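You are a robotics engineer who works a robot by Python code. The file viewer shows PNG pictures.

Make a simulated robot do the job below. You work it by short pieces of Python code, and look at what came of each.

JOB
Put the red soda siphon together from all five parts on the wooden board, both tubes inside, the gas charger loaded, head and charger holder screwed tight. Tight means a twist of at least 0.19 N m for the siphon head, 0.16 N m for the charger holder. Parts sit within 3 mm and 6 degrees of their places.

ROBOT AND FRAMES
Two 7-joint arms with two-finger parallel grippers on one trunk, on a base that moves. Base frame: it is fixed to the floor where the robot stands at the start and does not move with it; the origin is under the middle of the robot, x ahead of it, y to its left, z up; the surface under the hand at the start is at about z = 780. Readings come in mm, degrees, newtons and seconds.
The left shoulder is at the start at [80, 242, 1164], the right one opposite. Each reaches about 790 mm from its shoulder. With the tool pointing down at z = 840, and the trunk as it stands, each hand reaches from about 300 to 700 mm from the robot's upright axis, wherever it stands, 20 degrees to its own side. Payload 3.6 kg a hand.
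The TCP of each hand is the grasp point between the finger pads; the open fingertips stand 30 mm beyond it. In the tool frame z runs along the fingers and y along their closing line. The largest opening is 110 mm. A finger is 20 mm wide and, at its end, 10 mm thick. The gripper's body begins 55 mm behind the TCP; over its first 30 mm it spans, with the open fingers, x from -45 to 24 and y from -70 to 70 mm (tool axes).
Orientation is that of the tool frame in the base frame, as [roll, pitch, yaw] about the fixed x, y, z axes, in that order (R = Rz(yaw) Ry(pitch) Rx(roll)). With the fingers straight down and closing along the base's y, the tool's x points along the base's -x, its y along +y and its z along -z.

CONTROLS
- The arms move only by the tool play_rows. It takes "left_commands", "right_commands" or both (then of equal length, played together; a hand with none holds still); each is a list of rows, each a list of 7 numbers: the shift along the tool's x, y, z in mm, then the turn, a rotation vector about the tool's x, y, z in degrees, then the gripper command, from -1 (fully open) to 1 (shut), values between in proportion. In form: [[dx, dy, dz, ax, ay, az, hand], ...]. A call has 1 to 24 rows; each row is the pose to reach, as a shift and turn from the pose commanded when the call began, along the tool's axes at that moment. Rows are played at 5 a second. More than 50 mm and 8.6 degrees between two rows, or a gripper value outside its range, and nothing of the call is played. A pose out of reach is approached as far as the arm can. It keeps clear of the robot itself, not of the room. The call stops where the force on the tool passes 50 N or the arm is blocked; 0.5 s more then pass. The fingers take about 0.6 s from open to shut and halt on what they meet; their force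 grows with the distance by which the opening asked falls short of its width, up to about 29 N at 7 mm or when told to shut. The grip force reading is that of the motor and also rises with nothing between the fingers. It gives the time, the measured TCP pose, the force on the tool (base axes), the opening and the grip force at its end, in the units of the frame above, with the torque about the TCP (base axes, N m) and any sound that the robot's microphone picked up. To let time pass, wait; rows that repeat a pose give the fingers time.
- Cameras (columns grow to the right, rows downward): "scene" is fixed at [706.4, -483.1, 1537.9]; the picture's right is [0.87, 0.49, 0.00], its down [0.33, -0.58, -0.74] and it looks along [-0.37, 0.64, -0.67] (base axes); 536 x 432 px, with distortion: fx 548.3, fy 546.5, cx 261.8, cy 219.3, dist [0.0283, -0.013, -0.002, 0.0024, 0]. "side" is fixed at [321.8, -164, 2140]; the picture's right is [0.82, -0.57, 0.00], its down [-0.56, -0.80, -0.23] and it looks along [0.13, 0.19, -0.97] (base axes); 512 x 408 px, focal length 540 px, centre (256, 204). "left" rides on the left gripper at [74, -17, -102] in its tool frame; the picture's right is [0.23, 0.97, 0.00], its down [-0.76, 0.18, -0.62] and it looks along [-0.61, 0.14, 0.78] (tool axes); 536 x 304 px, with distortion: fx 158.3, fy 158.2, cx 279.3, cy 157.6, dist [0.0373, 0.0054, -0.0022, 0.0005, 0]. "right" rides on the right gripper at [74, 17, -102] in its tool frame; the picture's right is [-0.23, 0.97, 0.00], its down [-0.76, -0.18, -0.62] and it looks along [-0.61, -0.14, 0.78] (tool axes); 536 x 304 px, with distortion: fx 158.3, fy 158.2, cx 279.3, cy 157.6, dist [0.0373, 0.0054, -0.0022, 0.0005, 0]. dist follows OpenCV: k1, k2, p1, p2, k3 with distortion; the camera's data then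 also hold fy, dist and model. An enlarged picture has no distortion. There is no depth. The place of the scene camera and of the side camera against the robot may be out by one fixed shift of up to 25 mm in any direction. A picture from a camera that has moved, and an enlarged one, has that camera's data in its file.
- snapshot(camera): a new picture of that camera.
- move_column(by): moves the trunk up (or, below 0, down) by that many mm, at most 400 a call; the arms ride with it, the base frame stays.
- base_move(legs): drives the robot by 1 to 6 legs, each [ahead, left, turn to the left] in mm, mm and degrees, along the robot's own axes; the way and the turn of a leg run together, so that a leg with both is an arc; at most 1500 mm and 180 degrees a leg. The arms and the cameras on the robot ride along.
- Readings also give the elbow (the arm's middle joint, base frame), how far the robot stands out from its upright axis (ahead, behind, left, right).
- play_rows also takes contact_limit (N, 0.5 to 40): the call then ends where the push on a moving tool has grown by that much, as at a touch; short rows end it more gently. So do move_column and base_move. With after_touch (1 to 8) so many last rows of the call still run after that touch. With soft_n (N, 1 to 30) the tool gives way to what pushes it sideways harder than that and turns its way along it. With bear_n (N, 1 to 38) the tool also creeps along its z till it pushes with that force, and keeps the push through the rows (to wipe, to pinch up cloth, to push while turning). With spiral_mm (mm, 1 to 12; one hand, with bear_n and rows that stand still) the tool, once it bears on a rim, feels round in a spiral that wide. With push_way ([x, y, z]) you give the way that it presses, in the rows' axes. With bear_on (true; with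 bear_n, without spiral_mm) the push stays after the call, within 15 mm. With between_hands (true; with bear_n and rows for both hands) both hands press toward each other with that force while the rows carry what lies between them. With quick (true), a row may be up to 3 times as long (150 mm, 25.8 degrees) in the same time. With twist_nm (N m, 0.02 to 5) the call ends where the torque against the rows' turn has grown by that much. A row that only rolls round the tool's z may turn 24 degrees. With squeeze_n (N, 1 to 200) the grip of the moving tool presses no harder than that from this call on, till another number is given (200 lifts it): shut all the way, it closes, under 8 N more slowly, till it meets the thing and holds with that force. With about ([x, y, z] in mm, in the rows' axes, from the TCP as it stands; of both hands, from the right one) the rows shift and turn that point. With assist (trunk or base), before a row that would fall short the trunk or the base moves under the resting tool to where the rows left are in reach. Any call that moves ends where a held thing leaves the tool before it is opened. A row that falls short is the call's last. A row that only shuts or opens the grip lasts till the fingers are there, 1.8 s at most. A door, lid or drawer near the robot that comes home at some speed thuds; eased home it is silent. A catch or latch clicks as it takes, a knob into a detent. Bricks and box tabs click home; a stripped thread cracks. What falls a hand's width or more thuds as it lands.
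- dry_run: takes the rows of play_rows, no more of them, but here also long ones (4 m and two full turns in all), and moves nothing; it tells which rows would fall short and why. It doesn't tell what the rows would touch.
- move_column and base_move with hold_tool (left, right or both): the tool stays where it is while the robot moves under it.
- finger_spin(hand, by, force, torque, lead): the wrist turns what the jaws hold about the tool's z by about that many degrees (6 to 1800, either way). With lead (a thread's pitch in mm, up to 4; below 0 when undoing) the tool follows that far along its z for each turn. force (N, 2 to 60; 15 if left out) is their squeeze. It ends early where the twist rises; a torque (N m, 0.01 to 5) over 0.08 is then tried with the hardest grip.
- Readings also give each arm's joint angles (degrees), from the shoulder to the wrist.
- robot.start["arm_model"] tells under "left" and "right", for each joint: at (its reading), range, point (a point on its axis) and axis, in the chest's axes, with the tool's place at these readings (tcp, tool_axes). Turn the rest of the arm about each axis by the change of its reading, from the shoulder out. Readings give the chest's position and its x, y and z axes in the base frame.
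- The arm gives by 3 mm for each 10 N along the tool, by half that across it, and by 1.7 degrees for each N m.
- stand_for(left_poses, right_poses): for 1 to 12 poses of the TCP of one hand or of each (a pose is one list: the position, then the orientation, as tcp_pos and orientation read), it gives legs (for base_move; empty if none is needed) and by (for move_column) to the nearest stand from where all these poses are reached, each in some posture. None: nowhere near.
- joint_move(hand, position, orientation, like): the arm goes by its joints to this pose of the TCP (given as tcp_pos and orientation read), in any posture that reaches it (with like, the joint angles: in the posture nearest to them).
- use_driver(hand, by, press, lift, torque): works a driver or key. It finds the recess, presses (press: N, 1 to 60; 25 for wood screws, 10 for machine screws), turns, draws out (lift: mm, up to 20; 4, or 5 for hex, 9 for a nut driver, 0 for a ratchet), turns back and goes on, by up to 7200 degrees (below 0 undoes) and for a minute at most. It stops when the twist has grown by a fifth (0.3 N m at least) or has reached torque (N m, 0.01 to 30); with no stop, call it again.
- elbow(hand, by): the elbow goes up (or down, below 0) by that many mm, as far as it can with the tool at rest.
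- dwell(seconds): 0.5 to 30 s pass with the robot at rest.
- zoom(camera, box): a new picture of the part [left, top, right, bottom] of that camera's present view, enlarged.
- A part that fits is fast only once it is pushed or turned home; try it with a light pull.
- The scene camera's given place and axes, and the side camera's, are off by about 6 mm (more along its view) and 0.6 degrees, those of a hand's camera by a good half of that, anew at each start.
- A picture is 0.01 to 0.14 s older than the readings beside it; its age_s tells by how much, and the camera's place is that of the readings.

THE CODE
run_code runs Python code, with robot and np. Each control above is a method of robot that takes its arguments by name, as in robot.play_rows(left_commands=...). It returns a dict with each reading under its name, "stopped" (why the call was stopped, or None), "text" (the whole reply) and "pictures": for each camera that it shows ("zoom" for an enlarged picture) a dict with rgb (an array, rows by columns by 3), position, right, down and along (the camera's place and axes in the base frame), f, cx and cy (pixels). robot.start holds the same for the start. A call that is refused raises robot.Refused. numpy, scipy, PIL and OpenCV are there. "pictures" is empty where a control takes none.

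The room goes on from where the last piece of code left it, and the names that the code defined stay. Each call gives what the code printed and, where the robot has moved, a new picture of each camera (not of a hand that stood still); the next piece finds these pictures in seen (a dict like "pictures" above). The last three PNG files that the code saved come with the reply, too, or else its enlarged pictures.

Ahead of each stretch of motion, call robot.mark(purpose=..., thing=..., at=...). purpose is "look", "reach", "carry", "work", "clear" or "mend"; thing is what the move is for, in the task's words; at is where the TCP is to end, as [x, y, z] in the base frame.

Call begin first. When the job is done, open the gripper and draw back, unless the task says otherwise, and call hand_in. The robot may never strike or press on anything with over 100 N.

Request:
begin()

```text
The code runs in /workdir/runs/start0.
time_s: 0.0
left_tcp_pos: [398.4, 266.7, 1164.1]
left_orientation: [180.0, 0.0, -179.8]
left_wrist_force: [1.3, 0.0, 0.6]
left_ft_torque: [0.0, 0.0, 0.02]
left_finger_gap: 109.7
left_finger_force: 0.0
left_joint angles: [141.1, 57.8, -102.9, 115.2, 163.9, -126.1, 102.4]
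left_elbow: [225.9, 490.4, 1286.9]
right_tcp_pos: [391.5, -128.5, 1127.6]
right_orientation: [180.0, 0.0, -180.0]
right_wrist_force: [0.7, -0.4, 0.0]
right_ft_torque: [-0.01, 0.01, 0.02]
right_finger_gap: 110.1
right_finger_force: 0.1
right_joint angles: [131.8, 36.7, -96.7, 116.5, -96.8, 109.8, -137.1]
right_elbow: [310.1, -406.1, 1303.9]
trunk travel left (down, up): [-280.0, 483.0]
robot x, y, heading: [-1.1, 0.3, 0.0]
stands out: [453.0, 270.0, 560.0, 468.0]
chest position: [60.0, 0.1, 1166.1]
chest axes: [[0.986, 0.0, -0.1667], [0.0, 1.0, -0.0001], [0.1667, 0.0001, 0.986]]
at 0 s; pictures: scene, right, left, side
```

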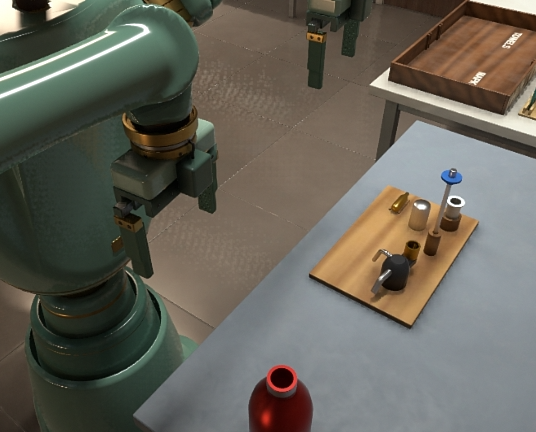

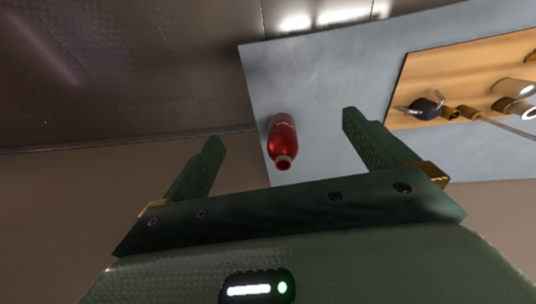

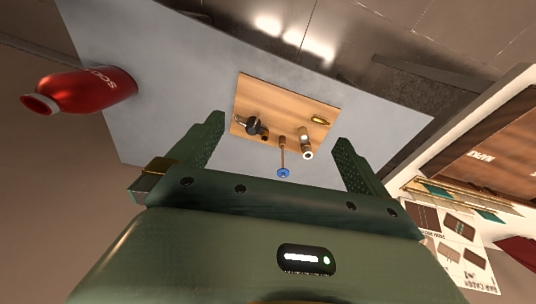

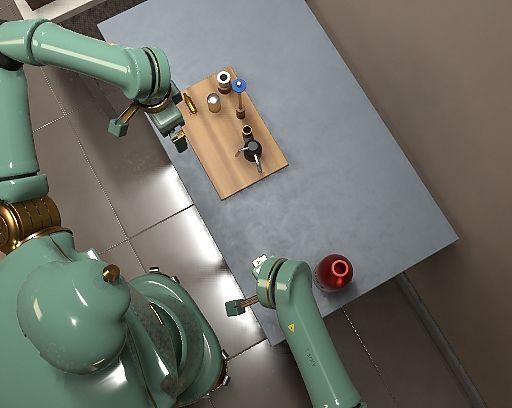

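```python
import json
from PIL import Image
def sv(p,name):
    Image.fromarray(p['rgb'].astype('uint8')).save(name)
z1=robot.zoom(camera='scene',box=[360,160,490,300])
z2=robot.zoom(camera='side',box=[175,60,295,185])
z3=robot.zoom(camera='left',box=[225,90,345,190])
for i,z in enumerate([z1,z2,z3]):
    p=z['pictures']['zoom']; print({k:(v if k!='rgb' else v.shape) for k,v in p.items()}); sv(p,f'z{i}.png')
print({k:(v if k!='pictures' else None) for k,v in robot.start.items()})
```

```text
{'position': array([ 706.4, -483.1, 1537.9]), 'right': array([0.8692, 0.4945, 0.    ]), 'down': array([ 0.3317, -0.583 , -0.7417]), 'along': array([-0.3667,  0.6447, -0.6707]), 'f': 1696.6, 'cx': -234.0, 'cy': 183.4, 'age_s': 0.03, 'rgb': (434, 536, 3)}
{'position': array([ 321.8, -164. , 2140. ]), 'right': array([ 0.8202, -0.5721,  0.    ]), 'down': array([-0.5561, -0.7974, -0.2343]), 'along': array([ 0.1341,  0.1922, -0.9722]), 'f': 1764.3, 'cx': 324.5, 'cy': 470.0, 'age_s': 0.037, 'rgb': (408, 512, 3)}
{'position': array([ 323.4,  250.1, 1264.8]), 'right': array([-0.2284,  0.9736, -0.0012]), 'down': array([0.7615, 0.1793, 0.6229]), 'along': array([ 0.6066,  0.1413, -0.7824]), 'f': 487.5, 'cx': 250.8, 'cy': 206.2, 'age_s': 0.047, 'rgb': (306, 536, 3)}
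{'stopped': None, 'text': 'time_s: 0.0\nleft_tcp_pos: [398.4, 266.7, 1164.1]\nleft_orientation: [180.0, 0.0, -179.8]\nleft_wrist_force: [1.3, 0.0, 0.6]\nleft_ft_torque: [0.0, 0.0, 0.02]\nleft_finger_gap: 109.7\nleft_finger_force: 0.0\nleft_joint angles: [141.1, 57.8, -102.9, 115.2, 163.9, -126.1, 102.4]\nleft_elbow: [225.9, 490.4, 1286.9]\nright_tcp_pos: [391.5, -128.5, 1127.6]\nright_orientation: [180.0, 0.0, -180.0]\nright_wrist_force: [0.7, -0.4, 0.0]\nright_ft_torque: [-0.01, 0.01, 0.02]\nright_finger_gap: 110.1\nright_finger_force: 0.1\nright_joint angles: [131.8, 36.7, -96.7, 116.5, -96.8, 109.8, -137.1]\nright_elbow: [310.1, -406.1, 1303.9]\ntrunk travel left (down, up): [-280.0, 483.0]\nrobot x, y, heading: [-1.1, 0.3, 0.0]\nstands out: [453.0, 270.0, 560.0, 468.0]\nchest position: [60.0, 0.1, 1166.1]\nchest axes: [[0.986, 0.0, -0.1667], [0.0, 1.0, -0.0001], [0.1667, 0.0001, 0.986]]', 'time_s': 0.0, 'left_tcp_pos': [398.4, 266.7, 1164.1], 'left_orientation': [180.0, 0.0, -179.8], 'left_wrist_force': [1.3, 0.0, 0.6], 'left_ft_torque': [0.0, 0.0, 0.02], 'left_finger_gap': 109.7, 'left_finger_force': 0.0, 'left_joint angles': [141.1, 57.8, -102.9, 115.2, 163.9, -126.1, 102.4], 'left_elbow': [225.9, 490.4, 1286.9], 'right_tcp_pos': [391.5, -128.5, 1127.6], 'right_orientation': [180.0, 0.0, -180.0], 'right_wrist_force': [0.7, -0.4, 0.0], 'right_ft_torque': [-0.01, 0.01, 0.02], 'right_finger_gap': 110.1, 'right_finger_force': 0.1, 'right_joint angles': [131.8, 36.7, -96.7, 116.5, -96.8, 109.8, -137.1], 'right_elbow': [310.1, -406.1, 1303.9], 'trunk travel left (down, up)': [-280.0, 483.0], 'robot x, y, heading': [-1.1, 0.3, 0.0], 'stands out': [453.0, 270.0, 560.0, 468.0], 'chest position': [60.0, 0.1, 1166.1], 'chest axes': [[0.986, 0.0, -0.1667], [0.0, 1.0, -0.0001],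 [0.1667, 0.0001, 0.986]], 'pictures': None, 'arm_model': {'left': {'at': [141.08, 57.79, -102.93, 115.2, 163.86, -126.11, 102.39], 'range': [[-66.0, 170.0], [-23.0, 147.0], [-147.0, 147.0], [2.0, 144.0], [-164.0, 164.0], [-164.0, 164.0], [-172.0, 172.0]], 'point': [[19.4, 173.6, 0.2], [19.4, 241.6, 0.2], [50.7, 320.8, 39.0], [144.0, 490.4, 144.3], [205.9, 429.8, 187.0], [300.6, 267.2, 241.3], [309.8, 267.2, 187.0]], 'axis': [[0.0, -1.0, -0.0001], [-0.7784, 0.0, 0.6278], [-0.3347, -0.846, -0.415], [0.6398, 0.1193, -0.7592], [-0.4835, 0.8303, -0.277], [-0.9178, 0.1851, 0.3512], [-0.1676, 0.0004, 0.9859]], 'slides': [False, False, False, False, False, False, False], 'tcp': [332.5, 267.1, 53.9], 'tool_axes': [[-0.9859, -0.0011, -0.1676], [-0.001, 1.0, -0.0006], [0.1676, -0.0004, -0.9859]]}, 'right': {'at': [131.76, 36.68, -96.66, 116.53, -96.76, 109.84, -137.1], 'range': [[-66.0, 170.0], [-23.0, 147.0], [-147.0, 147.0], [2.0, 144.0], [-164.0, 164.0], [-164.0, 164.0], [-172.0, 172.0]], 'point': [[19.4, -173.8, 0.2], [19.4, -241.8, 0.2], [75.3, -297.7, 50.2], [221.1, -404.9, 175.9], [261.7, -319.9, 197.4], [300.4, -128.1, 204.8], [309.6, -128.1, 150.5]], 'axis': [[0.0, -1.0, -0.0001], [0.6665, 0.0001, -0.7455], [0.5979, -0.5974, 0.5344], [-0.6103, 0.093, 0.7867], [0.1979, 0.9795, 0.0378], [-0.4984, 0.6342, -0.5912], [0.1662, 0.0001, -0.9861]], 'slides': [False, False, False, False, False, False, False], 'tcp': [332.0, -128.1, 17.4], 'tool_axes': [[-0.9861, -0.0003, -0.1662], [-0.0003, 1.0, 0.0], [0.1662, 0.0001, -0.9861]]}}}
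at 0 s; pictures: z0.png, z1.png, z2.png
```

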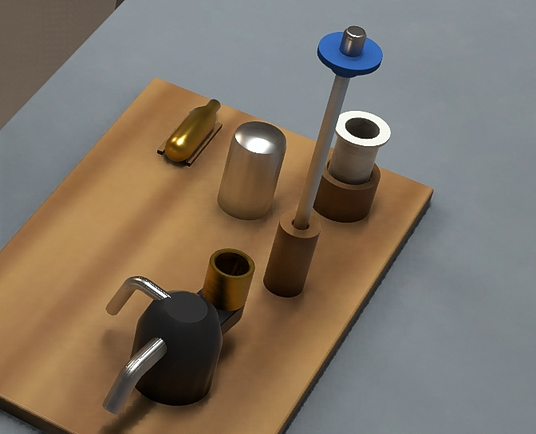

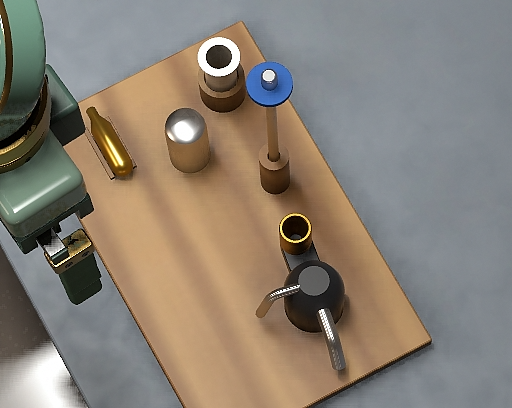

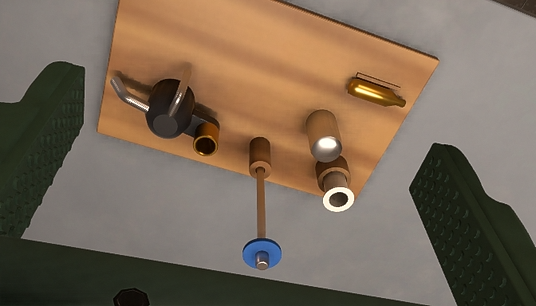

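```python
import cv2
Z={}
def zz(name,cam,box):
    p=robot.zoom(camera=cam,box=box)['pictures']['zoom']; Z[name]=p; sv(p,name+'.png'); return p
zz('sc_head','scene',[365,230,435,300])
zz('sd_head','side',[225,115,280,180])
zz('lf_head','left',[228,105,290,150])
for k,p in robot.start['pictures'].items(): print(k,{a:b for a,b in p.items() if a!='rgb'})
```

```text
scene {'position': array([ 706.4, -483.1, 1537.9]), 'right': array([0.8692, 0.4945, 0.    ]), 'down': array([ 0.3317, -0.583 , -0.7417]), 'along': array([-0.3667,  0.6447, -0.6707]), 'f': 548.3, 'cx': 261.8, 'cy': 219.3, 'fy': 546.5, 'dist': array([ 0.0283, -0.013 , -0.002 ,  0.0024,  0.    ]), 'model': 'radial', 'age_s': 0.03}
right {'position': array([ 317.8, -110.5, 1230.3]), 'right': array([ 0.2281,  0.9736, -0.0013]), 'down': array([ 0.7625, -0.1777,  0.622 ]), 'along': array([ 0.6055, -0.1429, -0.783 ]), 'f': 158.3, 'cx': 279.3, 'cy': 157.6, 'fy': 158.2, 'dist': array([ 0.0373,  0.0054, -0.0022,  0.0005,  0.    ]), 'model': 'radial', 'age_s': 0.03}
left {'position': array([ 323.4,  250.1, 1264.8]), 'right': array([-0.2284,  0.9736, -0.0012]), 'down': array([0.7615, 0.1793, 0.6229]), 'along': array([ 0.6066,  0.1413, -0.7824]), 'f': 158.3, 'cx': 279.3, 'cy': 157.6, 'fy': 158.2, 'dist': array([ 0.0373,  0.0054, -0.0022,  0.0005,  0.    ]), 'model': 'radial', 'age_s': 0.047}
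side {'position': array([ 321.8, -164. , 2140. ]), 'right': array([ 0.8202, -0.5721,  0.    ]), 'down': array([-0.5561, -0.7974, -0.2343]), 'along': array([ 0.1341,  0.1922, -0.9722]), 'f': 540.5, 'cx': 256.0, 'cy': 204.0, 'age_s': 0.037}
at 0 s; pictures: sc_head.png, sd_head.png, lf_head.png
```

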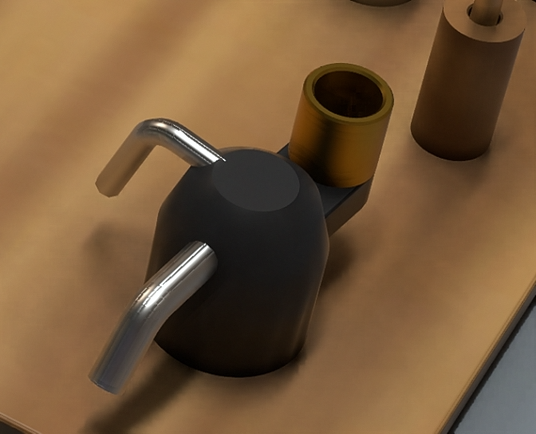

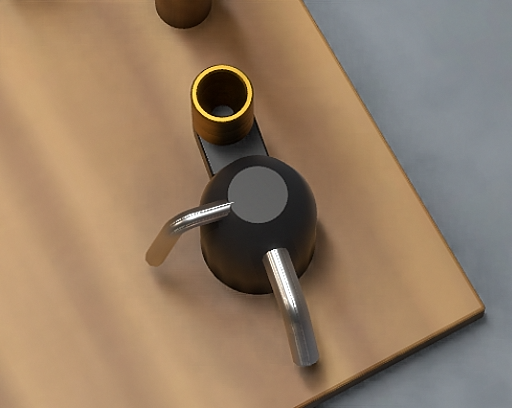

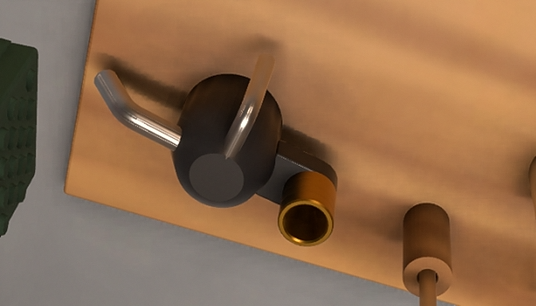

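```python
zz('sc_bot','scene',[235,352,325,432])
zz('sd_bot','side',[300,240,370,305])
zz('rt_bot','right',[250,105,320,180])
```

```text
at 0 s; pictures: sc_bot.png, sd_bot.png, rt_bot.png
```

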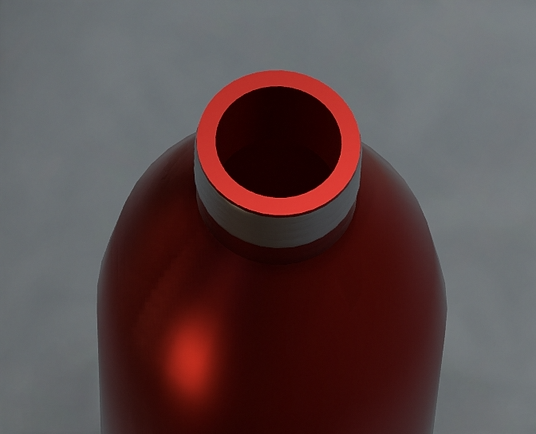

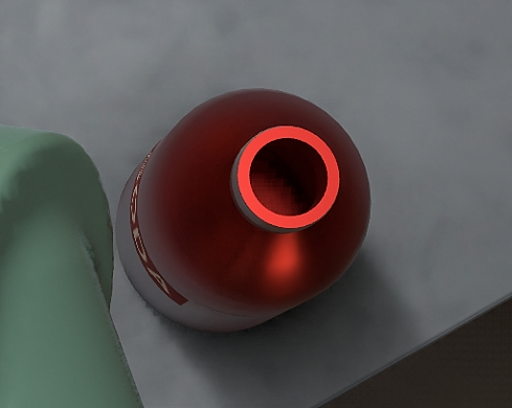

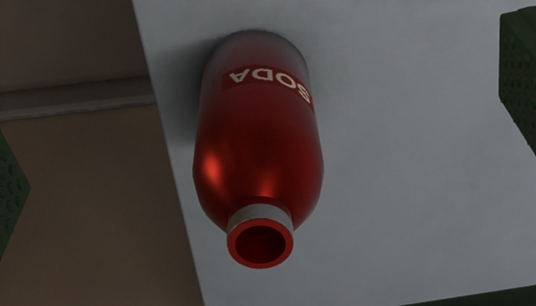

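```python
zz('sc_tub','scene',[385,162,475,260])
zz('sd_tub','side',[178,62,256,126])
zz('lf_tub','left',[268,105,338,185])
```

```text
at 0 s; pictures: sc_tub.png, sd_tub.png, lf_tub.png
```

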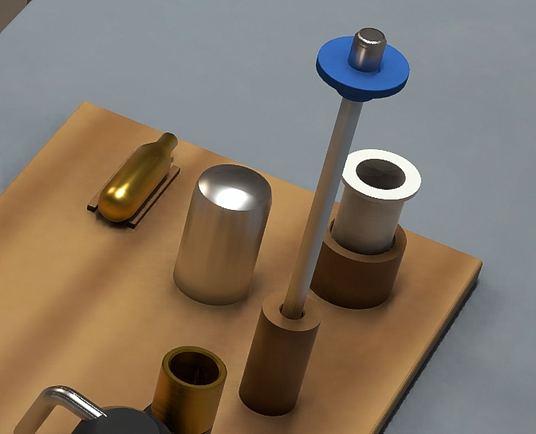

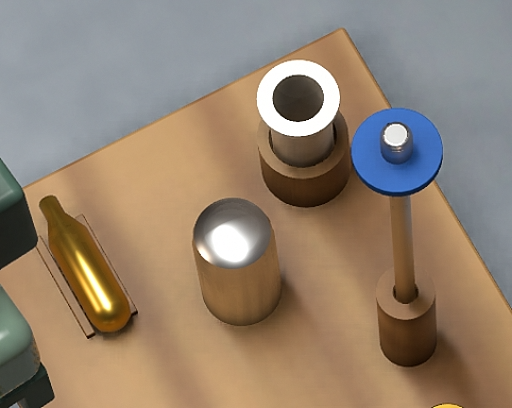

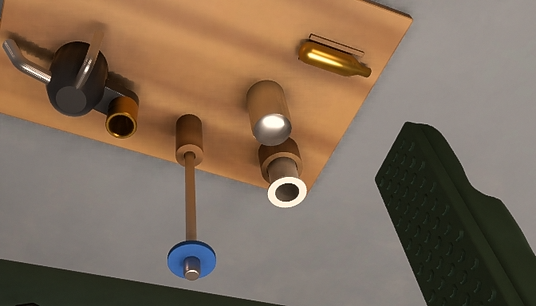

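```python
from scipy.spatial.transform import Rotation as Rot
from scipy.optimize import least_squares
np.set_printoptions(precision=1,suppress=True,linewidth=160)
def ray(p,uv):
    u,v=uv
    if 'dist' in p and p['dist'] is not None:
        K=np.array([[p['f'],0,p['cx']],[0,p.get('fy',p['f']),p['cy']],[0,0,1]])
        x,y=cv2.undistortPoints(np.array([[[u,v]]],float),K,np.array(p['dist'],float)).ravel()
    else:
        x=(u-p['cx'])/p['f'];y=(v-p['cy'])/p['f']
    d=x*np.array(p['right'])+y*np.array(p['down'])+np.array(p['along'])
    return np.array(p['position'],float),d/np.linalg.norm(d)
def proj(p,X):
    X=np.atleast_2d(X)-p['position']
    c=np.stack([X@p['right'],X@p['down'],X@p['along']],1)
    if 'dist' in p and p['dist'] is not None:
        K=np.array([[p['f'],0,p['cx']],[0,p.get('fy',p['f']),p['cy']],[0,0,1]])
        return cv2.projectPoints(c,np.zeros(3),np.zeros(3),K,np.array(p['dist'],float))[0][:,0]
    return np.stack([p['f']*c[:,0]/c[:,2]+p['cx'],p['f']*c[:,1]/c[:,2]+p['cy']],1)
def tri(obs):
    A=np.zeros((3,3));b=np.zeros(3);rs=[]
    for p,uv in obs:
        o,d=ray(Z[p] if isinstance(p,str) else p,uv);M=np.eye(3)-np.outer(d,d);A+=M;b+=M@o;rs.append((o,M))
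    X=np.linalg.solve(A,b)
    return X,np.array([np.linalg.norm(M@(X-o)) for o,M in rs])
def onz(p,uv,z):
    o,d=ray(Z[p] if isinstance(p,str) else p,uv);return o+d*(z-o[2])/d[2]
pts={
'meas_top':[('sc_tub',(381,174)),('sd_tub',(298,98)),('lf_tub',(287,192))],
'riser_top':[('sc_tub',(370,36)),('sd_tub',(396,135)),('lf_tub',(192,274))],
'riser_disc':[('sc_tub',(363,62)),('sd_tub',(397,150)),('lf_tub',(191.5,261))],
'riser_stand':[('sc_tub',(292,311)),('sd_tub',(406,293)),('lf_tub',(190,155))],
'head_top':[('sc_head',(254,180)),('sd_head',(257,194)),('lf_head',(216,178))],
'socket_top':[('sc_head',(348,93)),('sd_head',(222,93)),('lf_head',(305,222))],
'spout_end':[('sc_head',(104,385)),('sd_head',(308,360)),('lf_head',(106,78))],
'lever_end':[('sc_head',(106,190)),('sd_head',(153,261)),('lf_head',(265,58))],
'ch_tip':[('sc_tub',(171,137)),('sd_tub',(46,199)),('lf_tub',(370,72))],
'board_c1':[('sc_tub',(481,262)),('sd_tub',(345,28))],
'board_c2':[('sc_tub',(85,101)),('lf_tub',(412,17))],
'board_c3':[('sd_head',(484,311)),('lf_head',(65,192))],
'bottle':[('sc_bot',(279,142)),('sd_bot',(289,177)),('rt_bot',(260,244))],
}
for k,o in pts.items():
    X,r=tri(o); s=f'{k} {X} res {r}'
    if len(o)==3: s+=f' fixed only {tri(o[:2])}'
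    print(s)
print(tri([(robot.start['pictures']['left'],(39,104)),('rt_bot',(260,244))]))
zz('lf_bot','left',[10,55,145,130])
zz('rt_parts','right',[390,45,536,135])
```

```text
meas_top [627.2 422.9 835.8] res [2.5 0.8 3.3] fixed only (array([627.9, 423. , 838. ]), array([0.7, 0.7]))
riser_top [616.7 329.9 969.4] res [2.4 1.  3.2] fixed only (array([617.4, 329.4, 972.3]), array([0.4, 0.4]))
riser_disc [616.8 329.9 956.7] res [2.5 1.1 3.5] fixed only (array([617.6, 329.6, 959.6]), array([0.5, 0.5]))
riser_stand [617.1 330.9 823. ] res [2.2 1.3 3.4] fixed only (array([618.1, 331.1, 825.1]), array([0.3, 0.3]))
head_top [581. 223. 831.] res [0.7 2.5 3.1] fixed only (array([582.1, 224.7, 830.5]), array([0.8, 0.8]))
socket_top [593.5 266.5 834. ] res [1.4 2.3 3.7] fixed only (array([594.7, 267.7, 834.7]), array([0.5, 0.5]))
spout_end [564.1 163.7 791.3] res [0.6 2.6 3.2] fixed only (array([565.4, 164.2, 792.4]), array([1.1, 1.1]))
lever_end [536.4 234.9 793. ] res [1.  2.3 3.3] fixed only (array([537.5, 236.9, 791.9]), array([0.6, 0.6]))
ch_tip [524.3 470.2 781.6] res [2.6 1.7 4. ] fixed only (array([525.8, 469.3, 784.9]), array([0.3, 0.3]))
board_c1 [678.6 468.5 771.8] res [0.5 0.5]
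board_c2 [473.4 488.1 771.5] res [4.1 4.1]
board_c3 [641.4 143.2 771.9] res [2.5 2.5]
bottle [ 551.7 -156.6  956.3] res [3.1 3.1 0.5] fixed only (array([ 551.6, -156.1,  954.8]), array([3.1, 3.1]))
(array([ 548.6, -156.5,  954.8]), array([3.8, 3.8]))
at 0 s; pictures: lf_bot.png, rt_parts.png
```

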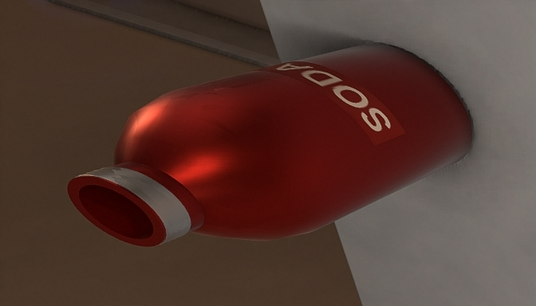

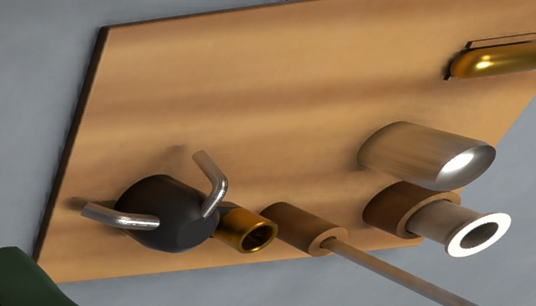

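```python
def size(p,uv1,uv2,X):
    p=Z[p] if isinstance(p,str) else p
    dep=(np.array(X)-p['position'])@p['along']
    return np.hypot(uv1[0]-uv2[0],uv1[1]-uv2[1])*dep/p['f']
B=[551,-156.5,955]
print('neck OD',size('sd_bot',(238,177),(340,177),B),'ID',size('sd_bot',(250,177),(328,177),B),size('sc_bot',(197,142),(361,142),B),size('sc_bot',(216,142),(342,142),B))
print('body',size('sc_bot',(97,310),(447,310),[551,-156,890]))
M=[627.5,423,837]
print('flange',size('sd_tub',(257,98),(340,98),M),'ID',size('sd_tub',(273,98),(324,98),M),'tube',size('sd_tub',(271,140),(333,140),[627,423,810]))
D=[617,330,958]
print('disc',size('sd_tub',(352,150),(443,150),D),'stub',size('sd_tub',(382,145),(412,145),D),'tube',size('sd_tub',(392,230),(412,230),[617,330,880]))
H=[581,223,800]
print('head',size('sd_head',(201,220),(317,220),H),'top',size('sd_head',(228,194),(287,194),[581,223,831]),'socket',size('sd_head',(191,93),(253,93),[593,266,834]),size('sd_head',(197,93),(247,93),[593,266,834]))
print('holder',size('sd_tub',(192,238),(274,238),[570,400,820]))
print('holder base',onz('sd_tub',(242,287),772),onz('sc_tub',(213,275),772))
print('head base',onz('sd_head',(259,240),772),onz('sc_head',(228,318),772))
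S=robot.start['pictures']
for uv in [(272,346),(458,238),(97,21),(305,0)]: print('table side',onz(S['side'],uv,760))
for uv in [(134,414),(416,121)]: print('table scene',onz(S['scene'],uv,760))
print(tri([(S['scene'],(416,121)),(S['side'],(97,21))]), tri([(S['scene'],(134,414)),(S['right'],(238,45))]))
for uv in [(222,199),(288,165),(231,66)]: print('board',onz(S['side'],uv,772))
for uv in [(228,365),(200,420),(155,270),(190,300),(210,335)]: print('base',onz(S['side'],uv,200))
print('charger',onz('sd_tub',(46,199),783),onz('sd_tub',(117,330),783),size('sd_tub',(68,275),(103,258),[520,440,783]))
```

```text
neck OD 35.60241995991511 ID 27.225379969346854 36.357680274719726 27.93333972326028
body 82.7675918257415
flange 34.218227032909624 ID 21.025657574438444 tube 26.031700226362524
disc 33.90048474084392 stub 11.175983980497998 tube 7.890795287016077
head 48.272524734732364 top 24.02830855930205 socket 25.377222777646782 20.465502240037726
holder 33.91057241859655
holder base [573.8 393.2 772. ] [572.7 397.8 772. ]
head base [583.4 225.1 772. ] [583.5 224.  772. ]
table side [ 338.2 -209.7  760. ]
table side [ 889.  -264.4  760. ]
table side [447.1 810.4 760. ]
table side [975.  525.1 760. ]
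table scene [ 330.9 -215.1  760. ]
table scene [441.9 799.4 760. ]
(array([443.6, 810.6, 755.8]), array([4.4, 4.4])) (array([ 326.5, -214.2,  754.2]), array([1.9, 1.9]))
board [445.4 168.2 772. ]
board [640.8 145.1 772. ]
board [678.9 469.1 772. ]
base [ 184.  -193.2  200. ]
base [   6.7 -286.3  200. ]
base [153. 227. 200.]
base [197.8  66.5 200. ]
base [188.9 -74.2 200. ]
charger [525.8 470.  783. ] [517.6 402.7 783. ] 16.50833440177992
at 0 s; pictures: none, as the robot has not moved
```

```python
AM=robot.start['arm_model']
def fk(h,q,allp=False):
    m=AM[h];R=np.eye(3);t=np.zeros(3);P=[]
    for i in range(7):
        a=np.array(m['axis'][i]);a=a/np.linalg.norm(a);p=np.array(m['point'][i])
        P.append(R@p+t)
        Ri=Rot.from_rotvec(a*np.radians(q[i]-m['at'][i])).as_matrix()
        t=R@(p-Ri@p)+t;R=R@Ri
    T=R@np.array(m['tool_axes']).T
    return (R@np.array(m['tcp'])+t,T,P) if allp else (R@np.array(m['tcp'])+t,T)
def RPY(o): return Rot.from_euler('xyz',o,degrees=True).as_matrix()
def toRPY(R): return Rot.from_matrix(R).as_euler('xyz',degrees=True)
def Rz(a): return Rot.from_euler('z',a,degrees=True).as_matrix()
R0=np.diag([-1.,1,-1])
def Rdown(yaw): return Rz(yaw)@R0
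st=robot.start
C=np.array(st['chest position']);CA=np.array(st['chest axes']).T
for h in ['left','right']:
    p,T=fk(h,st[h+'_joint angles']);print(C+CA@p,toRPY(CA@T),st[h+'_tcp_pos'])
def pose(p,R): return [float(x) for x in list(p)+list(toRPY(R))]
def Rfrom(z,x):
    z=np.array(z,float);z/=np.linalg.norm(z);x=np.array(x,float);x-=z*(x@z);x/=np.linalg.norm(x);return np.stack([x,np.cross(z,x),z],1)
LP=[pose([627,423,862],Rdown(0)),pose([617,330,985],Rdown(0)),pose([581,223,830],Rdown(0)),pose([520,430,803],Rdown(83)),pose([551,-156,985],Rdown(0)),pose([551,-156,1190],Rdown(0)),pose([590,-190,1060],Rdown(0))]
RP=[pose([551,-156,860],Rfrom([.7,.7,0],[0,0,1]))]
r=robot.stand_for(left_poses=LP,right_poses=RP);print(r['text'])
r=robot.stand_for(left_poses=LP);print(r['text'])
zz('sc_base','scene',[0,230,260,432]); zz('sd_base','side',[100,230,320,408])
```

```text
[ 396.7  267.1 1164. ] [-179.9    0.1 -179.9] [398.4, 266.7, 1164.1]
[ 390.7 -128.1 1128.1] [180.    0.1 180. ] [391.5, -128.5, 1127.6]
code7:25: UserWarning: Gimbal lock detected. Setting third angle to zero since it is not possible to uniquely determine all angles.
  RP=[pose([551,-156,860],Rfrom([.7,.7,0],[0,0,1]))]
legs: [[150.0, 0.0, 0.0], [0.0, 0.0, -30.0]]
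by: 0.0
legs: [[75.0, 0.0, 0.0], [0.0, 0.0, -30.0]]
by: 0.0
at 0 s; pictures: scene, side, sc_base.png, sd_base.png
```

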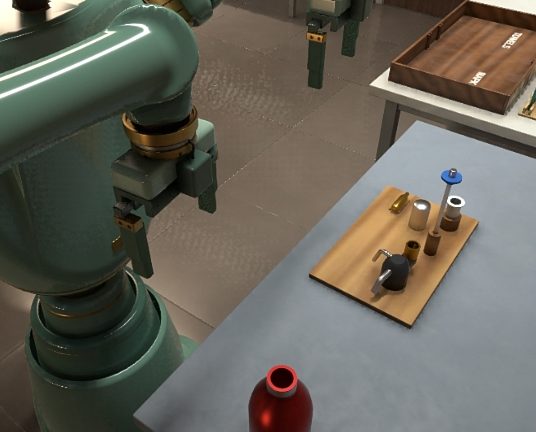

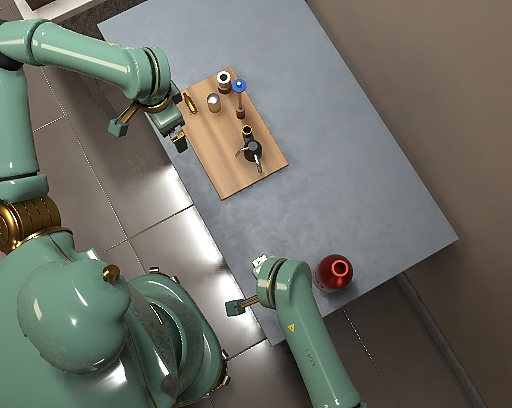

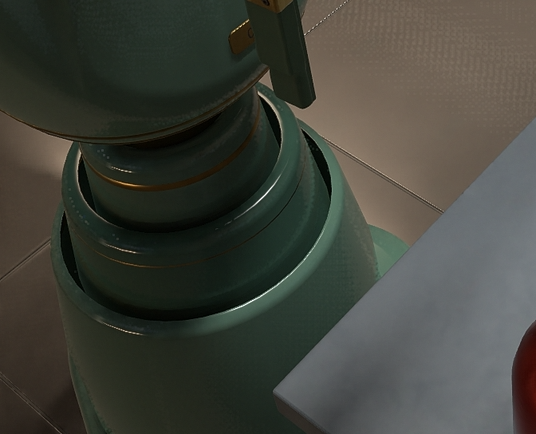

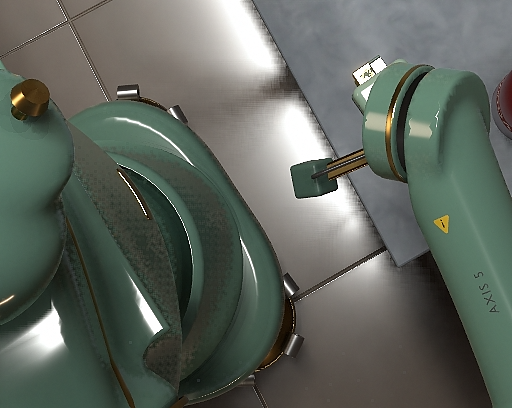

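```python
import warnings; warnings.filterwarnings('ignore')
def chest_for(bx,by,bh,dz=0):
    return np.array([bx,by,dz])+Rz(bh)@np.array([61,0,1166.1]), Rz(bh)@CA
def jac(h,q):
    m=AM[h];R=np.eye(3);t=np.zeros(3);P=[];A=[]
    for i in range(7):
        a=np.array(m['axis'][i]);a=a/np.linalg.norm(a);p=np.array(m['point'][i])
        P.append(R@p+t);A.append(R@a)
        th=np.radians(q[i]-m['at'][i]);Kx=np.array([[0,-a[2],a[1]],[a[2],0,-a[0]],[-a[1],a[0],0]])
        Ri=np.eye(3)+np.sin(th)*Kx+(1-np.cos(th))*Kx@Kx
        t=R@(p-Ri@p)+t;R=R@Ri
    T=R@np.array(m['tool_axes']).T;x=R@np.array(m['tcp'])+t
    A=np.array(A);P=np.array(P)
    return x,T,np.vstack([np.cross(A,x-P).T/300,A.T]),P
def ik(h,ch,p,R,q0,it=60,null=0.05):
    c,ca=ch;pt=ca.T@(np.array(p,float)-c);Rt=ca.T@R
    rg=np.array(AM[h]['range']);q=np.array(q0,float)
    for k in range(it):
        x,T,J,P=jac(h,q)
        e=np.r_[(pt-x)/300,Rot.from_matrix(Rt@T.T).as_rotvec()]
        if np.linalg.norm(e)<1e-3 and k>2: break
        w=np.ones(7)
        for _ in range(2):
            Jw=J*w;dq=w*(Jw.T@np.linalg.solve(Jw@Jw.T+1e-3*np.eye(6),e))
            w=np.where(((q<=rg[:,0]+.1)&(dq<0))|((q>=rg[:,1]-.1)&(dq>0)),0,w)
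        s=(q-rg.mean(1))/(rg[:,1]-rg[:,0])*2
        g=-null*s**7; g[6]=0
        if k<it-10: dq+=(np.eye(7)-np.linalg.pinv(J)@J)@g
        dq=np.degrees(dq);dq*=min(1,10/np.abs(dq).max())
        q=np.clip(q+dq,rg[:,0],rg[:,1])
    return q,np.linalg.norm(e[:3])*300,np.degrees(np.linalg.norm(e[3:])),c+ca@P[3]
def track(h,ch,q,wps,n=8,verbose=True):
    c,ca=ch
    for name,p,R in wps:
        x,T=fk(h,q);x=c+ca@x;T=ca@T;rv=Rot.from_matrix(R@T.T).as_rotvec();worst=0
        for s in np.linspace(0,1,n+1)[1:]:
            q,ep,er,el=ik(h,ch,x+(np.array(p)-x)*s,Rot.from_rotvec(rv*s).as_matrix()@T,q);worst=max(worst,ep+er)
        if verbose: print(f'{name:10s}',q,'err',round(ep,1),round(er,1),'worst',round(worst,1),'elbow',el)
    return q
for stand in [(70,0,-20),(90,-30,-15),(80,0,-30)]:
    ch=chest_for(*stand);print(stand)
    q=track('left',ch,st['left_joint angles'],[('meas',[627,423,862],Rdown(0)),('bot',[551,-156,985],Rdown(0)),('riser',[617,330,985],Rdown(0)),('riserup',[617,330,1190],Rdown(0)),('botup',[551,-156,1200],Rdown(0)),('head',[581,223,830],Rdown(0)),('bot',[551,-156,1000],Rdown(0)),('ch',[520,430,803],Rdown(83))])
    for az in [0,30,60]:
        q=track('right',ch,st['right_joint angles'],[('bot%d'%az,[551,-156,850],Rfrom(Rz(az)@[1,0,-.2],[0,0,1]))],n=12)
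```

```text
(70, 0, -20)
meas       [ 106.3   89.6 -117.4   88.5  114.2  -82.2   42.4] err 0.0 0.0 worst 0.0 elbow [ 362.3  482.5 1153. ]
bot        [ 111.5   11.8 -104.1   85.5  131.6  -95.3  119.8] err 0.0 0.0 worst 0.0 elbow [ 527.7  128.9 1220.6]
riser      [ 114.8   88.5 -103.4  105.4  127.4 -111.9   73.3] err 0.0 0.0 worst 0.0 elbow [ 369.2  479.3 1166.1]
riserup    [ 170.    72.  -137.4   90.7  164.  -142.9   89.6] err 6.3 0.8 worst 7.1 elbow [ 382.7  452.5 1264.6]
botup      [ 131.8    7.2  -97.1   67.5  163.9 -123.8  124.1] err 0.0 0.0 worst 0.2 elbow [ 482.1  118.  1327.1]
head       [ 83.7  75.1 -99.2 112.7  99.5 -81.9  83.9] err 0.0 0.0 worst 0.0 elbow [ 424.8  441.  1129. ]
bot        [ 106.3   12.9  -94.2   85.3  130.6 -106.5  125.8] err 0.0 0.0 worst 0.0 elbow [ 532.2  132.7 1197.3]
ch         [  87.4  102.1 -113.4  105.8   99.6  -64.9  126.3] err 0.0 0.0 worst 0.0 elbow [ 296.   505.5 1160. ]
bot0       [  -2.9  -23.   -14.5  101.3 -164.    21.1  -52. ] err 9.7 3.1 worst 15.4 elbow [  74.9 -122.2  879.4]
bot30      [  26.8   21.4  -48.6  100.8 -155.6   19.8   -7.4] err 0.0 0.0 worst 0.0 elbow [ 131.  -379.   883.8]
bot60      [ 49.6  28.3 -66.7  83.7 -58.4  34.8 -96.9] err 0.0 0.0 worst 0.0 elbow [ 202.2 -437.5  950.4]
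(90, -30, -15)
meas       [ 102.4   85.5 -113.8   86.5  115.   -81.9   39.1] err 0.0 0.0 worst 0.0 elbow [ 359.7  467.7 1153.8]
bot        [ 111.5   10.1 -102.8   89.7  130.7  -95.3  120.9] err 0.0 0.0 worst 0.0 elbow [ 533.2  129.2 1221. ]
riser      [ 112.6   85.3 -101.7  104.4  127.3 -110.9   70. ] err 0.0 0.0 worst 0.0 elbow [ 362.   466.7 1169.4]
riserup    [ 169.4   68.2 -139.3   89.5  164.  -138.3   81.9] err 0.1 0.0 worst 0.1 elbow [ 367.6  438.3 1280.7]
botup      [ 132.2    6.4  -94.5   72.4  163.8 -122.8  124.7] err 0.0 0.0 worst 2.6 elbow [ 487.6  119.9 1330. ]
head       [ 81.5  73.2 -96.4 112.8  99.4 -83.5  81.5] err 0.0 0.0 worst 0.0 elbow [ 412.4  434.3 1123.4]
bot        [ 105.9   11.1  -93.1   89.5  130.3 -106.9  127.1] err 0.0 0.0 worst 0.0 elbow [ 537.6  133.  1196. ]
ch         [  85.3   98.6 -110.6  103.6  101.   -65.4  122.4] err 0.0 0.0 worst 0.0 elbow [ 289.9  490.2 1157.9]
bot0       [ -10.1  -23.   -15.1  106.7 -164.    16.8  -51. ] err 12.3 3.8 worst 21.8 elbow [  71.5 -141.9  886. ]
bot30      [  14.8   19.   -39.7  108.6 -163.6   24.6  -10.7] err 0.0 0.0 worst 0.1 elbow [ 131.4 -378.1  865.3]
bot60      [ 44.9  34.8 -66.8  94.9 -60.1  24.3 -89.6] err 0.0 0.0 worst 0.0 elbow [ 225.1 -478.2  948.3]
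(80, 0, -30)
meas       [ 136.1  116.6 -128.3   94.1  107.1 -104.6   46.3] err 0.0 0.0 worst 0.0 elbow [ 341.4  462.1 1077.6]
bot        [ 119.4   25.1 -113.5  100.3  131.   -86.7  124.3] err 0.0 0.0 worst 0.0 elbow [ 567.   122.5 1252. ]
riser      [ 130.4  109.7 -109.5  112.5  130.7 -128.9   80.2] err 0.0 0.0 worst 0.0 elbow [ 367.3  463.1 1114.1]
riserup    [  41.6  120.9  -18.8   97.6  163.9 -127.6   72.5] err 0.0 0.0 worst 0.0 elbow [ 357.   433.8 1306.6]
botup      [ -46.8  147.    84.2   91.5  155.4 -116.4  132.4] err 42.0 8.2 worst 50.2 elbow [ 557.   171.6 1289.3]
head       [-63.1  85.9  44.1 121.1  95.4 -78.6  83.3] err 0.0 0.0 worst 0.0 elbow [ 430.4  437.7 1142.5]
bot        [ -66.   147.    86.9  104.2  128.1 -105.3  135.2] err 22.2 2.5 worst 24.7 elbow [ 577.1  160.6 1225.8]
ch         [-53.2  45.   52.3 108.3  95.3 -96.1 123.8] err 0.0 0.0 worst 0.0 elbow [ 238.7  461.1 1053.7]
bot0       [  -0.6  -23.   -22.7   94.9 -164.    20.8  -51.8] err 9.7 3.1 worst 17.5 elbow [  74.3 -123.1  880.1]
bot30      [  34.8   14.7  -58.8   93.3 -146.4   18.3  -14. ] err 0.0 0.0 worst 0.0 elbow [ 126.6 -369.8  890.9]
bot60      [ 52.8  15.5 -69.   73.9 -64.1  42.7 -98.7] err 0.0 0.0 worst 0.0 elbow [ 189.2 -407.9  945.8]
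at 0 s; pictures: none, as the robot has not moved
```

```python
from scipy.ndimage import map_coordinates, gaussian_filter
def P_(p): return Z[p] if isinstance(p,str) else p
def fitc(p,uv,z,r,win=(6,3,2),arc=None,fixr=False,n=90,sig=1.0):
    p=P_(p);im=gaussian_filter(p['rgb'].astype(float),(sig,sig,0))
    c=onz(p,uv,z);x=np.array([c[0],c[1],r])
    th=np.linspace(0,2*np.pi,n,endpoint=False)
    def cir(x,th): return proj(p,np.stack([x[0]+x[2]*np.cos(th),x[1]+x[2]*np.sin(th),np.full(len(th),z)],1))
    if arc is not None: # image angles (deg, 0=right, 90=down) to keep
        q=cir(x,th)-np.array(uv);a=np.degrees(np.arctan2(q[:,1],q[:,0]));keep=np.zeros(len(th),bool)
        for a0,a1 in np.atleast_2d(arc): keep|=((a-a0)%360)<=(a1-a0)
        th=th[keep]
    for w in win:
        q=cir(x,th);t=cir(x,th+1e-3)-q;nn=np.stack([t[:,1],-t[:,0]],1);nn/=np.linalg.norm(nn,axis=1)[:,None]
        s=np.arange(-w-.5,w+.51,.25);pp=q[:,None,:]+s[None,:,None]*nn[:,None,:]
        v=np.stack([map_coordinates(im[...,k],[pp[...,1],pp[...,0]],order=1,mode='nearest') for k in range(3)],-1)
        g=np.linalg.norm(v[:,4:]-v[:,:-4],axis=-1);sm=s[2:-2];i=g.argmax(1);wt=np.minimum(g.max(1)/np.median(g.max(1)),1)
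        e=q+sm[i][:,None]*nn
        f=lambda y:((cir([y[0],y[1],r if fixr else y[2]],th)-e)*nn).sum(1)*wt
        o=least_squares(f,x,loss='cauchy',f_scale=.5);x=o.x
        if fixr:x[2]=r
    cu=proj(p,[x[0],x[1],z])[0]
    p.setdefault('ov',[]).append((cir(x,np.linspace(0,2*np.pi,100)),e))
    return dict(uv=cu,c=np.array([x[0],x[1],z]),r=x[2],rms=np.median(np.abs(o.fun)))
def show(names,fn='ov.png',k=1,cols=3):
    ims=[]
    for nme in names:
        p=P_(nme);im=cv2.resize(p['rgb'].astype('uint8'),None,fx=k,fy=k,interpolation=cv2.INTER_CUBIC)
        for c,e in p.get('ov',[]):
            cv2.polylines(im,[np.round(((c+.5)*k-.5)*16).astype('int32')],False,(0,255,0),1,cv2.LINE_AA,4)
        ims.append(im)
    H=max(i.shape[0] for i in ims);W=max(i.shape[1] for i in ims);cols=min(cols,len(ims));rows=-(-len(ims)//cols)
    out=np.zeros((H*rows,W*cols,3),'uint8')
    for j,i in enumerate(ims): out[j//cols*H:j//cols*H+i.shape[0],j%cols*W:j%cols*W+i.shape[1]]=i
    Image.fromarray(out).save(fn)
OBS=[] # (point, picture, camera, uv, sigma)
def cam_of(n): return {'sc':'scene','sd':'side','lf':'left','rt':'right'}[n[:2]]
def addc(pt,pic,uv,z,r,sg=.7,**k):
    f=fitc(pic,uv,z,r,**k);OBS.append((pt,pic,cam_of(pic),f['uv'],sg));print(pt,pic,f['uv'],f['c'],'r %.2f rms %.2f'%(f['r'],f['rms']));return f
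for pic,uv in [('sc_tub',(381,174)),('sd_tub',(298,98)),('lf_tub',(287,192))]: addc('meas',pic,uv,836,10.3,win=(4,2))
addc('meas','rt_parts',(478,235),836,10.3,win=(4,2))
for pic,uv in [('sc_tub',(363,62)),('sd_tub',(397,150)),('lf_tub',(191.5,261))]: addc('disc',pic,uv,958,17,win=(4,2))
for pic,uv in [('sc_head',(254,180)),('sd_head',(257,194)),('lf_head',(216,178))]: addc('head',pic,uv,831,12,win=(4,2))
for pic,uv in [('sc_head',(348,93)),('sd_head',(222,93)),('lf_head',(305,222)),('rt_parts',(259,237))]: addc('sock',pic,uv,834,10.2,win=(3,2))
for pic,uv in [('sc_bot',(279,142)),('sd_bot',(289,177)),('rt_bot',(260,244)),('lf_bot',(117,211))]: addc('bot',pic,uv,955,13.8,win=(5,3,2))
show(['sc_tub','sd_tub','lf_tub','sc_head','sd_head','lf_head'],'ov1.png');show(['sc_bot','sd_bot','rt_parts','rt_bot','lf_bot'],'ov2.png')
```

```text
meas sc_tub [380.2 173.6] [627.9 426.2 836. ] r 10.74 rms 0.20
meas sd_tub [297.8  97.7] [627.7 423.7 836. ] r 10.60 rms 0.20
meas lf_tub [286.7 192.1] [624.1 419.9 836. ] r 10.55 rms 0.17
meas rt_parts [478.4 235.2] [628.2 438.8 836. ] r 10.71 rms 0.22
disc sc_tub [363.2  62.5] [617.8 331.8 958. ] r 17.32 rms 0.18
disc sd_tub [396.5 149.3] [617.5 330.3 958. ] r 17.06 rms 0.19
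disc lf_tub [191.2 259.9] [610.7 326.8 958. ] r 17.95 rms 0.59
head sc_head [255.  179.3] [581.6 223.9 831. ] r 12.46 rms 0.23
head sd_head [257.4 194.2] [582.8 224.8 831. ] r 12.23 rms 0.21
head lf_head [216.  177.5] [578.1 221.  831. ] r 12.30 rms 0.25
sock sc_head [348.1  93.8] [594.3 267.7 834. ] r 9.90 rms 0.24
sock sd_head [221.5  92.9] [595.1 268.3 834. ] r 10.51 rms 0.19
sock lf_head [305.1 223.4] [590.9 264.3 834. ] r 10.46 rms 0.17
sock rt_parts [256.8 237. ] [593.  277.7 834. ] r 9.95 rms 0.30
bot sc_bot [278.  140.7] [ 549.1 -158.3  955. ] r 13.91 rms 0.22
bot sd_bot [288.1 176.5] [ 553.7 -153.9  955. ] r 13.62 rms 0.18
bot rt_bot [259.8 244.6] [ 553.7 -157.4  955. ] r 14.17 rms 0.19
bot lf_bot [116.2 212.3] [ 549.  -159.2  955. ] r 13.70 rms 0.08
at 0 s; pictures: ov1.png, ov2.png
```

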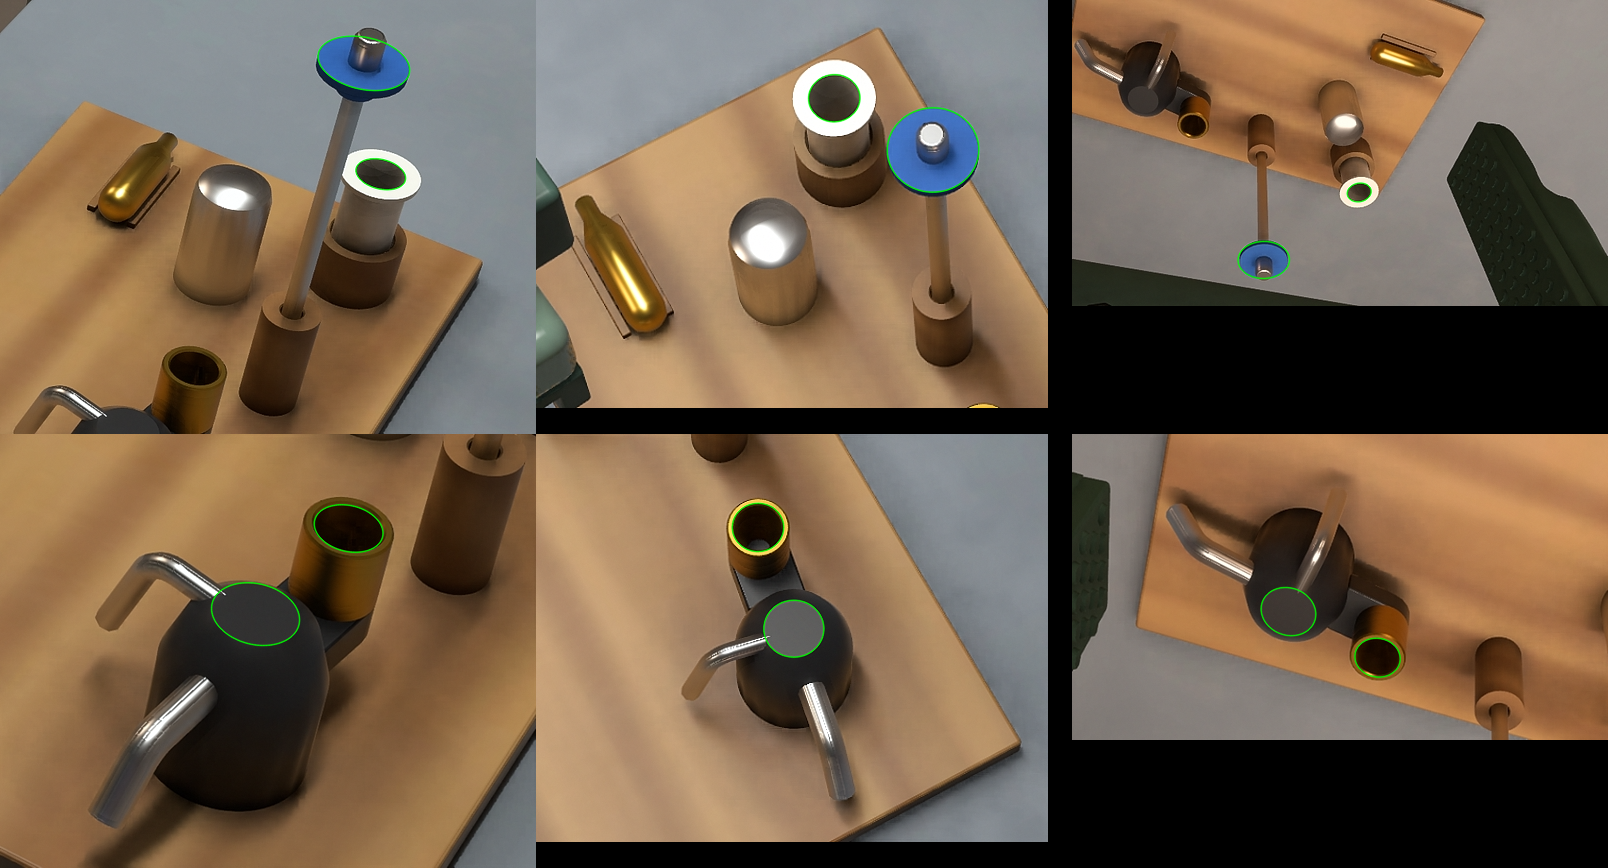

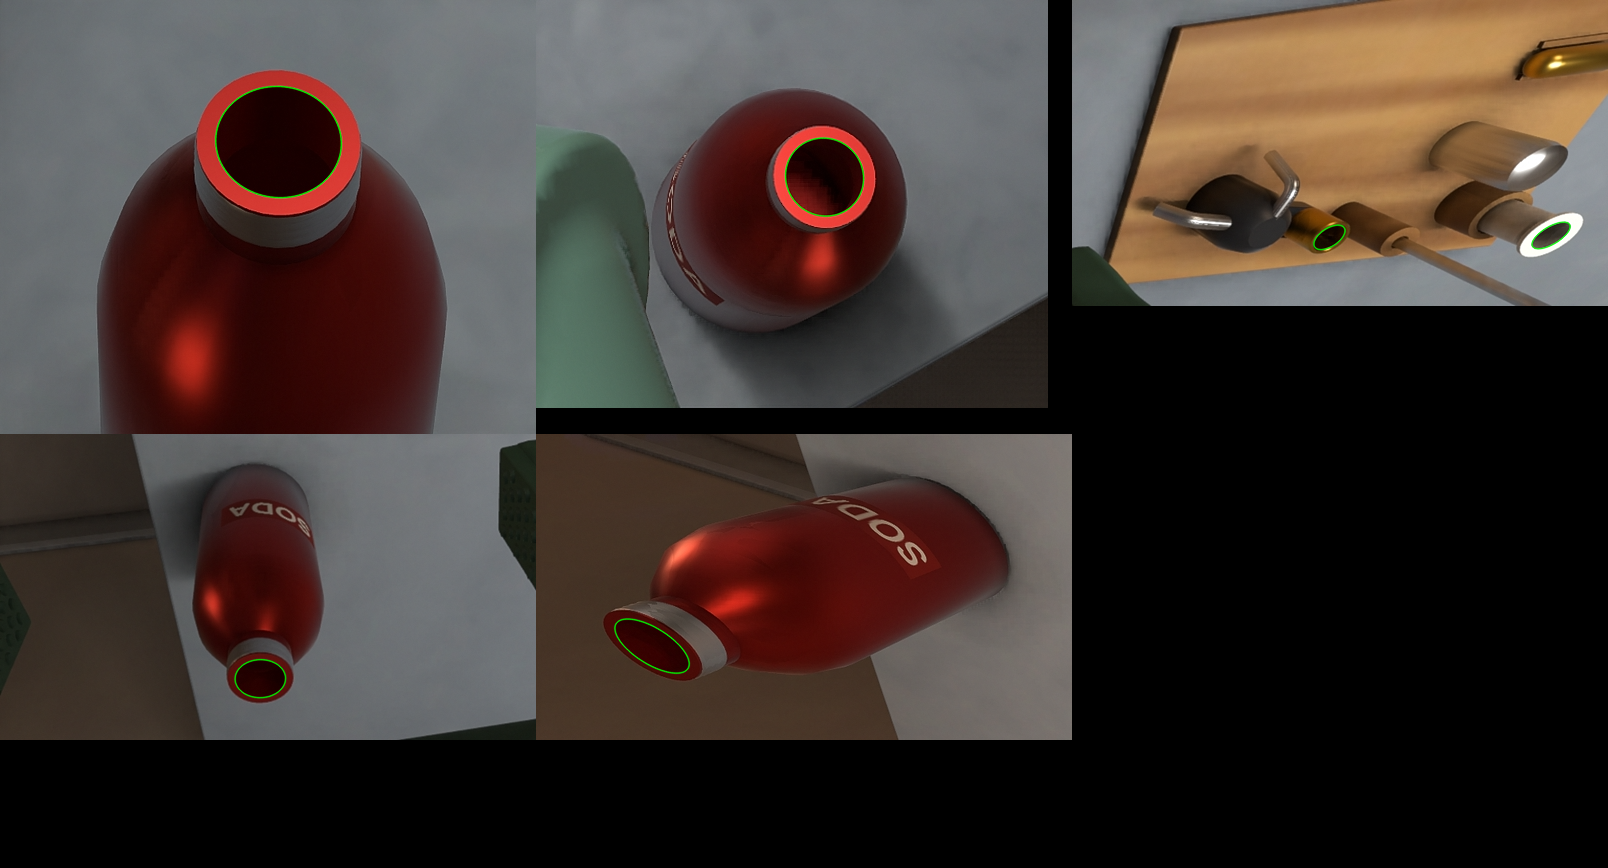

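```python
OBS=[o for o in OBS if not(o[0]=='disc' and o[1]=='lf_tub')]
OBS.append(('disc','lf_tub','left',np.array([191.5,260.5]),1.2))
for k,p in Z.items(): p['epoch']=0
EPOCH=0
def brief(r,hs=('left','right')):
    print('t',r['time_s'],'stopped',r['stopped'])
    for h in hs:
        if h+'_tcp_pos' in r: print(h,r[h+'_tcp_pos'],r[h+'_orientation'],'F',r[h+'_wrist_force'],'T',r[h+'_ft_torque'],'gap',r[h+'_finger_gap'],r[h+'_finger_force'],'q',r.get(h+'_joint angles'))
    known=('time_s','left_','right_','trunk travel','robot x','stands out','chest ')
    for l in r['text'].split('\n'):
        if not l.startswith(known): print('  >',l)
robot.mark(purpose='reach',thing='measuring tube',at=[548,119,1164])
r=robot.base_move(legs=[[92,-6,-17]]);print(r['text']);LAST=r
```

```text
time_s: 2.2
left_tcp_pos: [548.2, 120.1, 1163.8]
left_orientation: [180.0, -0.1, 163.0]
left_wrist_force: [-0.5, 0.3, 0.7]
left_ft_torque: [0.0, -0.01, 0.04]
left_finger_gap: 109.7
left_finger_force: 0.1
left_joint angles: [141.1, 57.8, -102.9, 115.2, 163.9, -126.1, 102.4]
left_elbow: [453.2, 385.7, 1285.3]
right_tcp_pos: [427.2, -256.5, 1128.4]
right_orientation: [180.0, -0.1, 163.0]
right_wrist_force: [0.2, 0.4, -0.4]
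right_ft_torque: [-0.02, 0.0, 0.0]
right_finger_gap: 110.1
right_finger_force: 0.0
right_joint angles: [131.8, 36.7, -96.7, 116.5, -96.7, 109.9, -137.2]
right_elbow: [266.0, -496.1, 1305.0]
trunk travel left (down, up): [-280.0, 483.0]
robot x, y, heading: [90.8, -21.0, -17.0]
stands out: [452.0, 324.0, 560.0, 468.0]
chest position: [147.1, -37.6, 1165.8]
chest axes: [[0.9425, -0.2896, -0.1667], [0.2937, 0.9559, -0.0002], [0.1594, -0.0488, 0.986]]
at 2 s; pictures: scene, right, left, side
```

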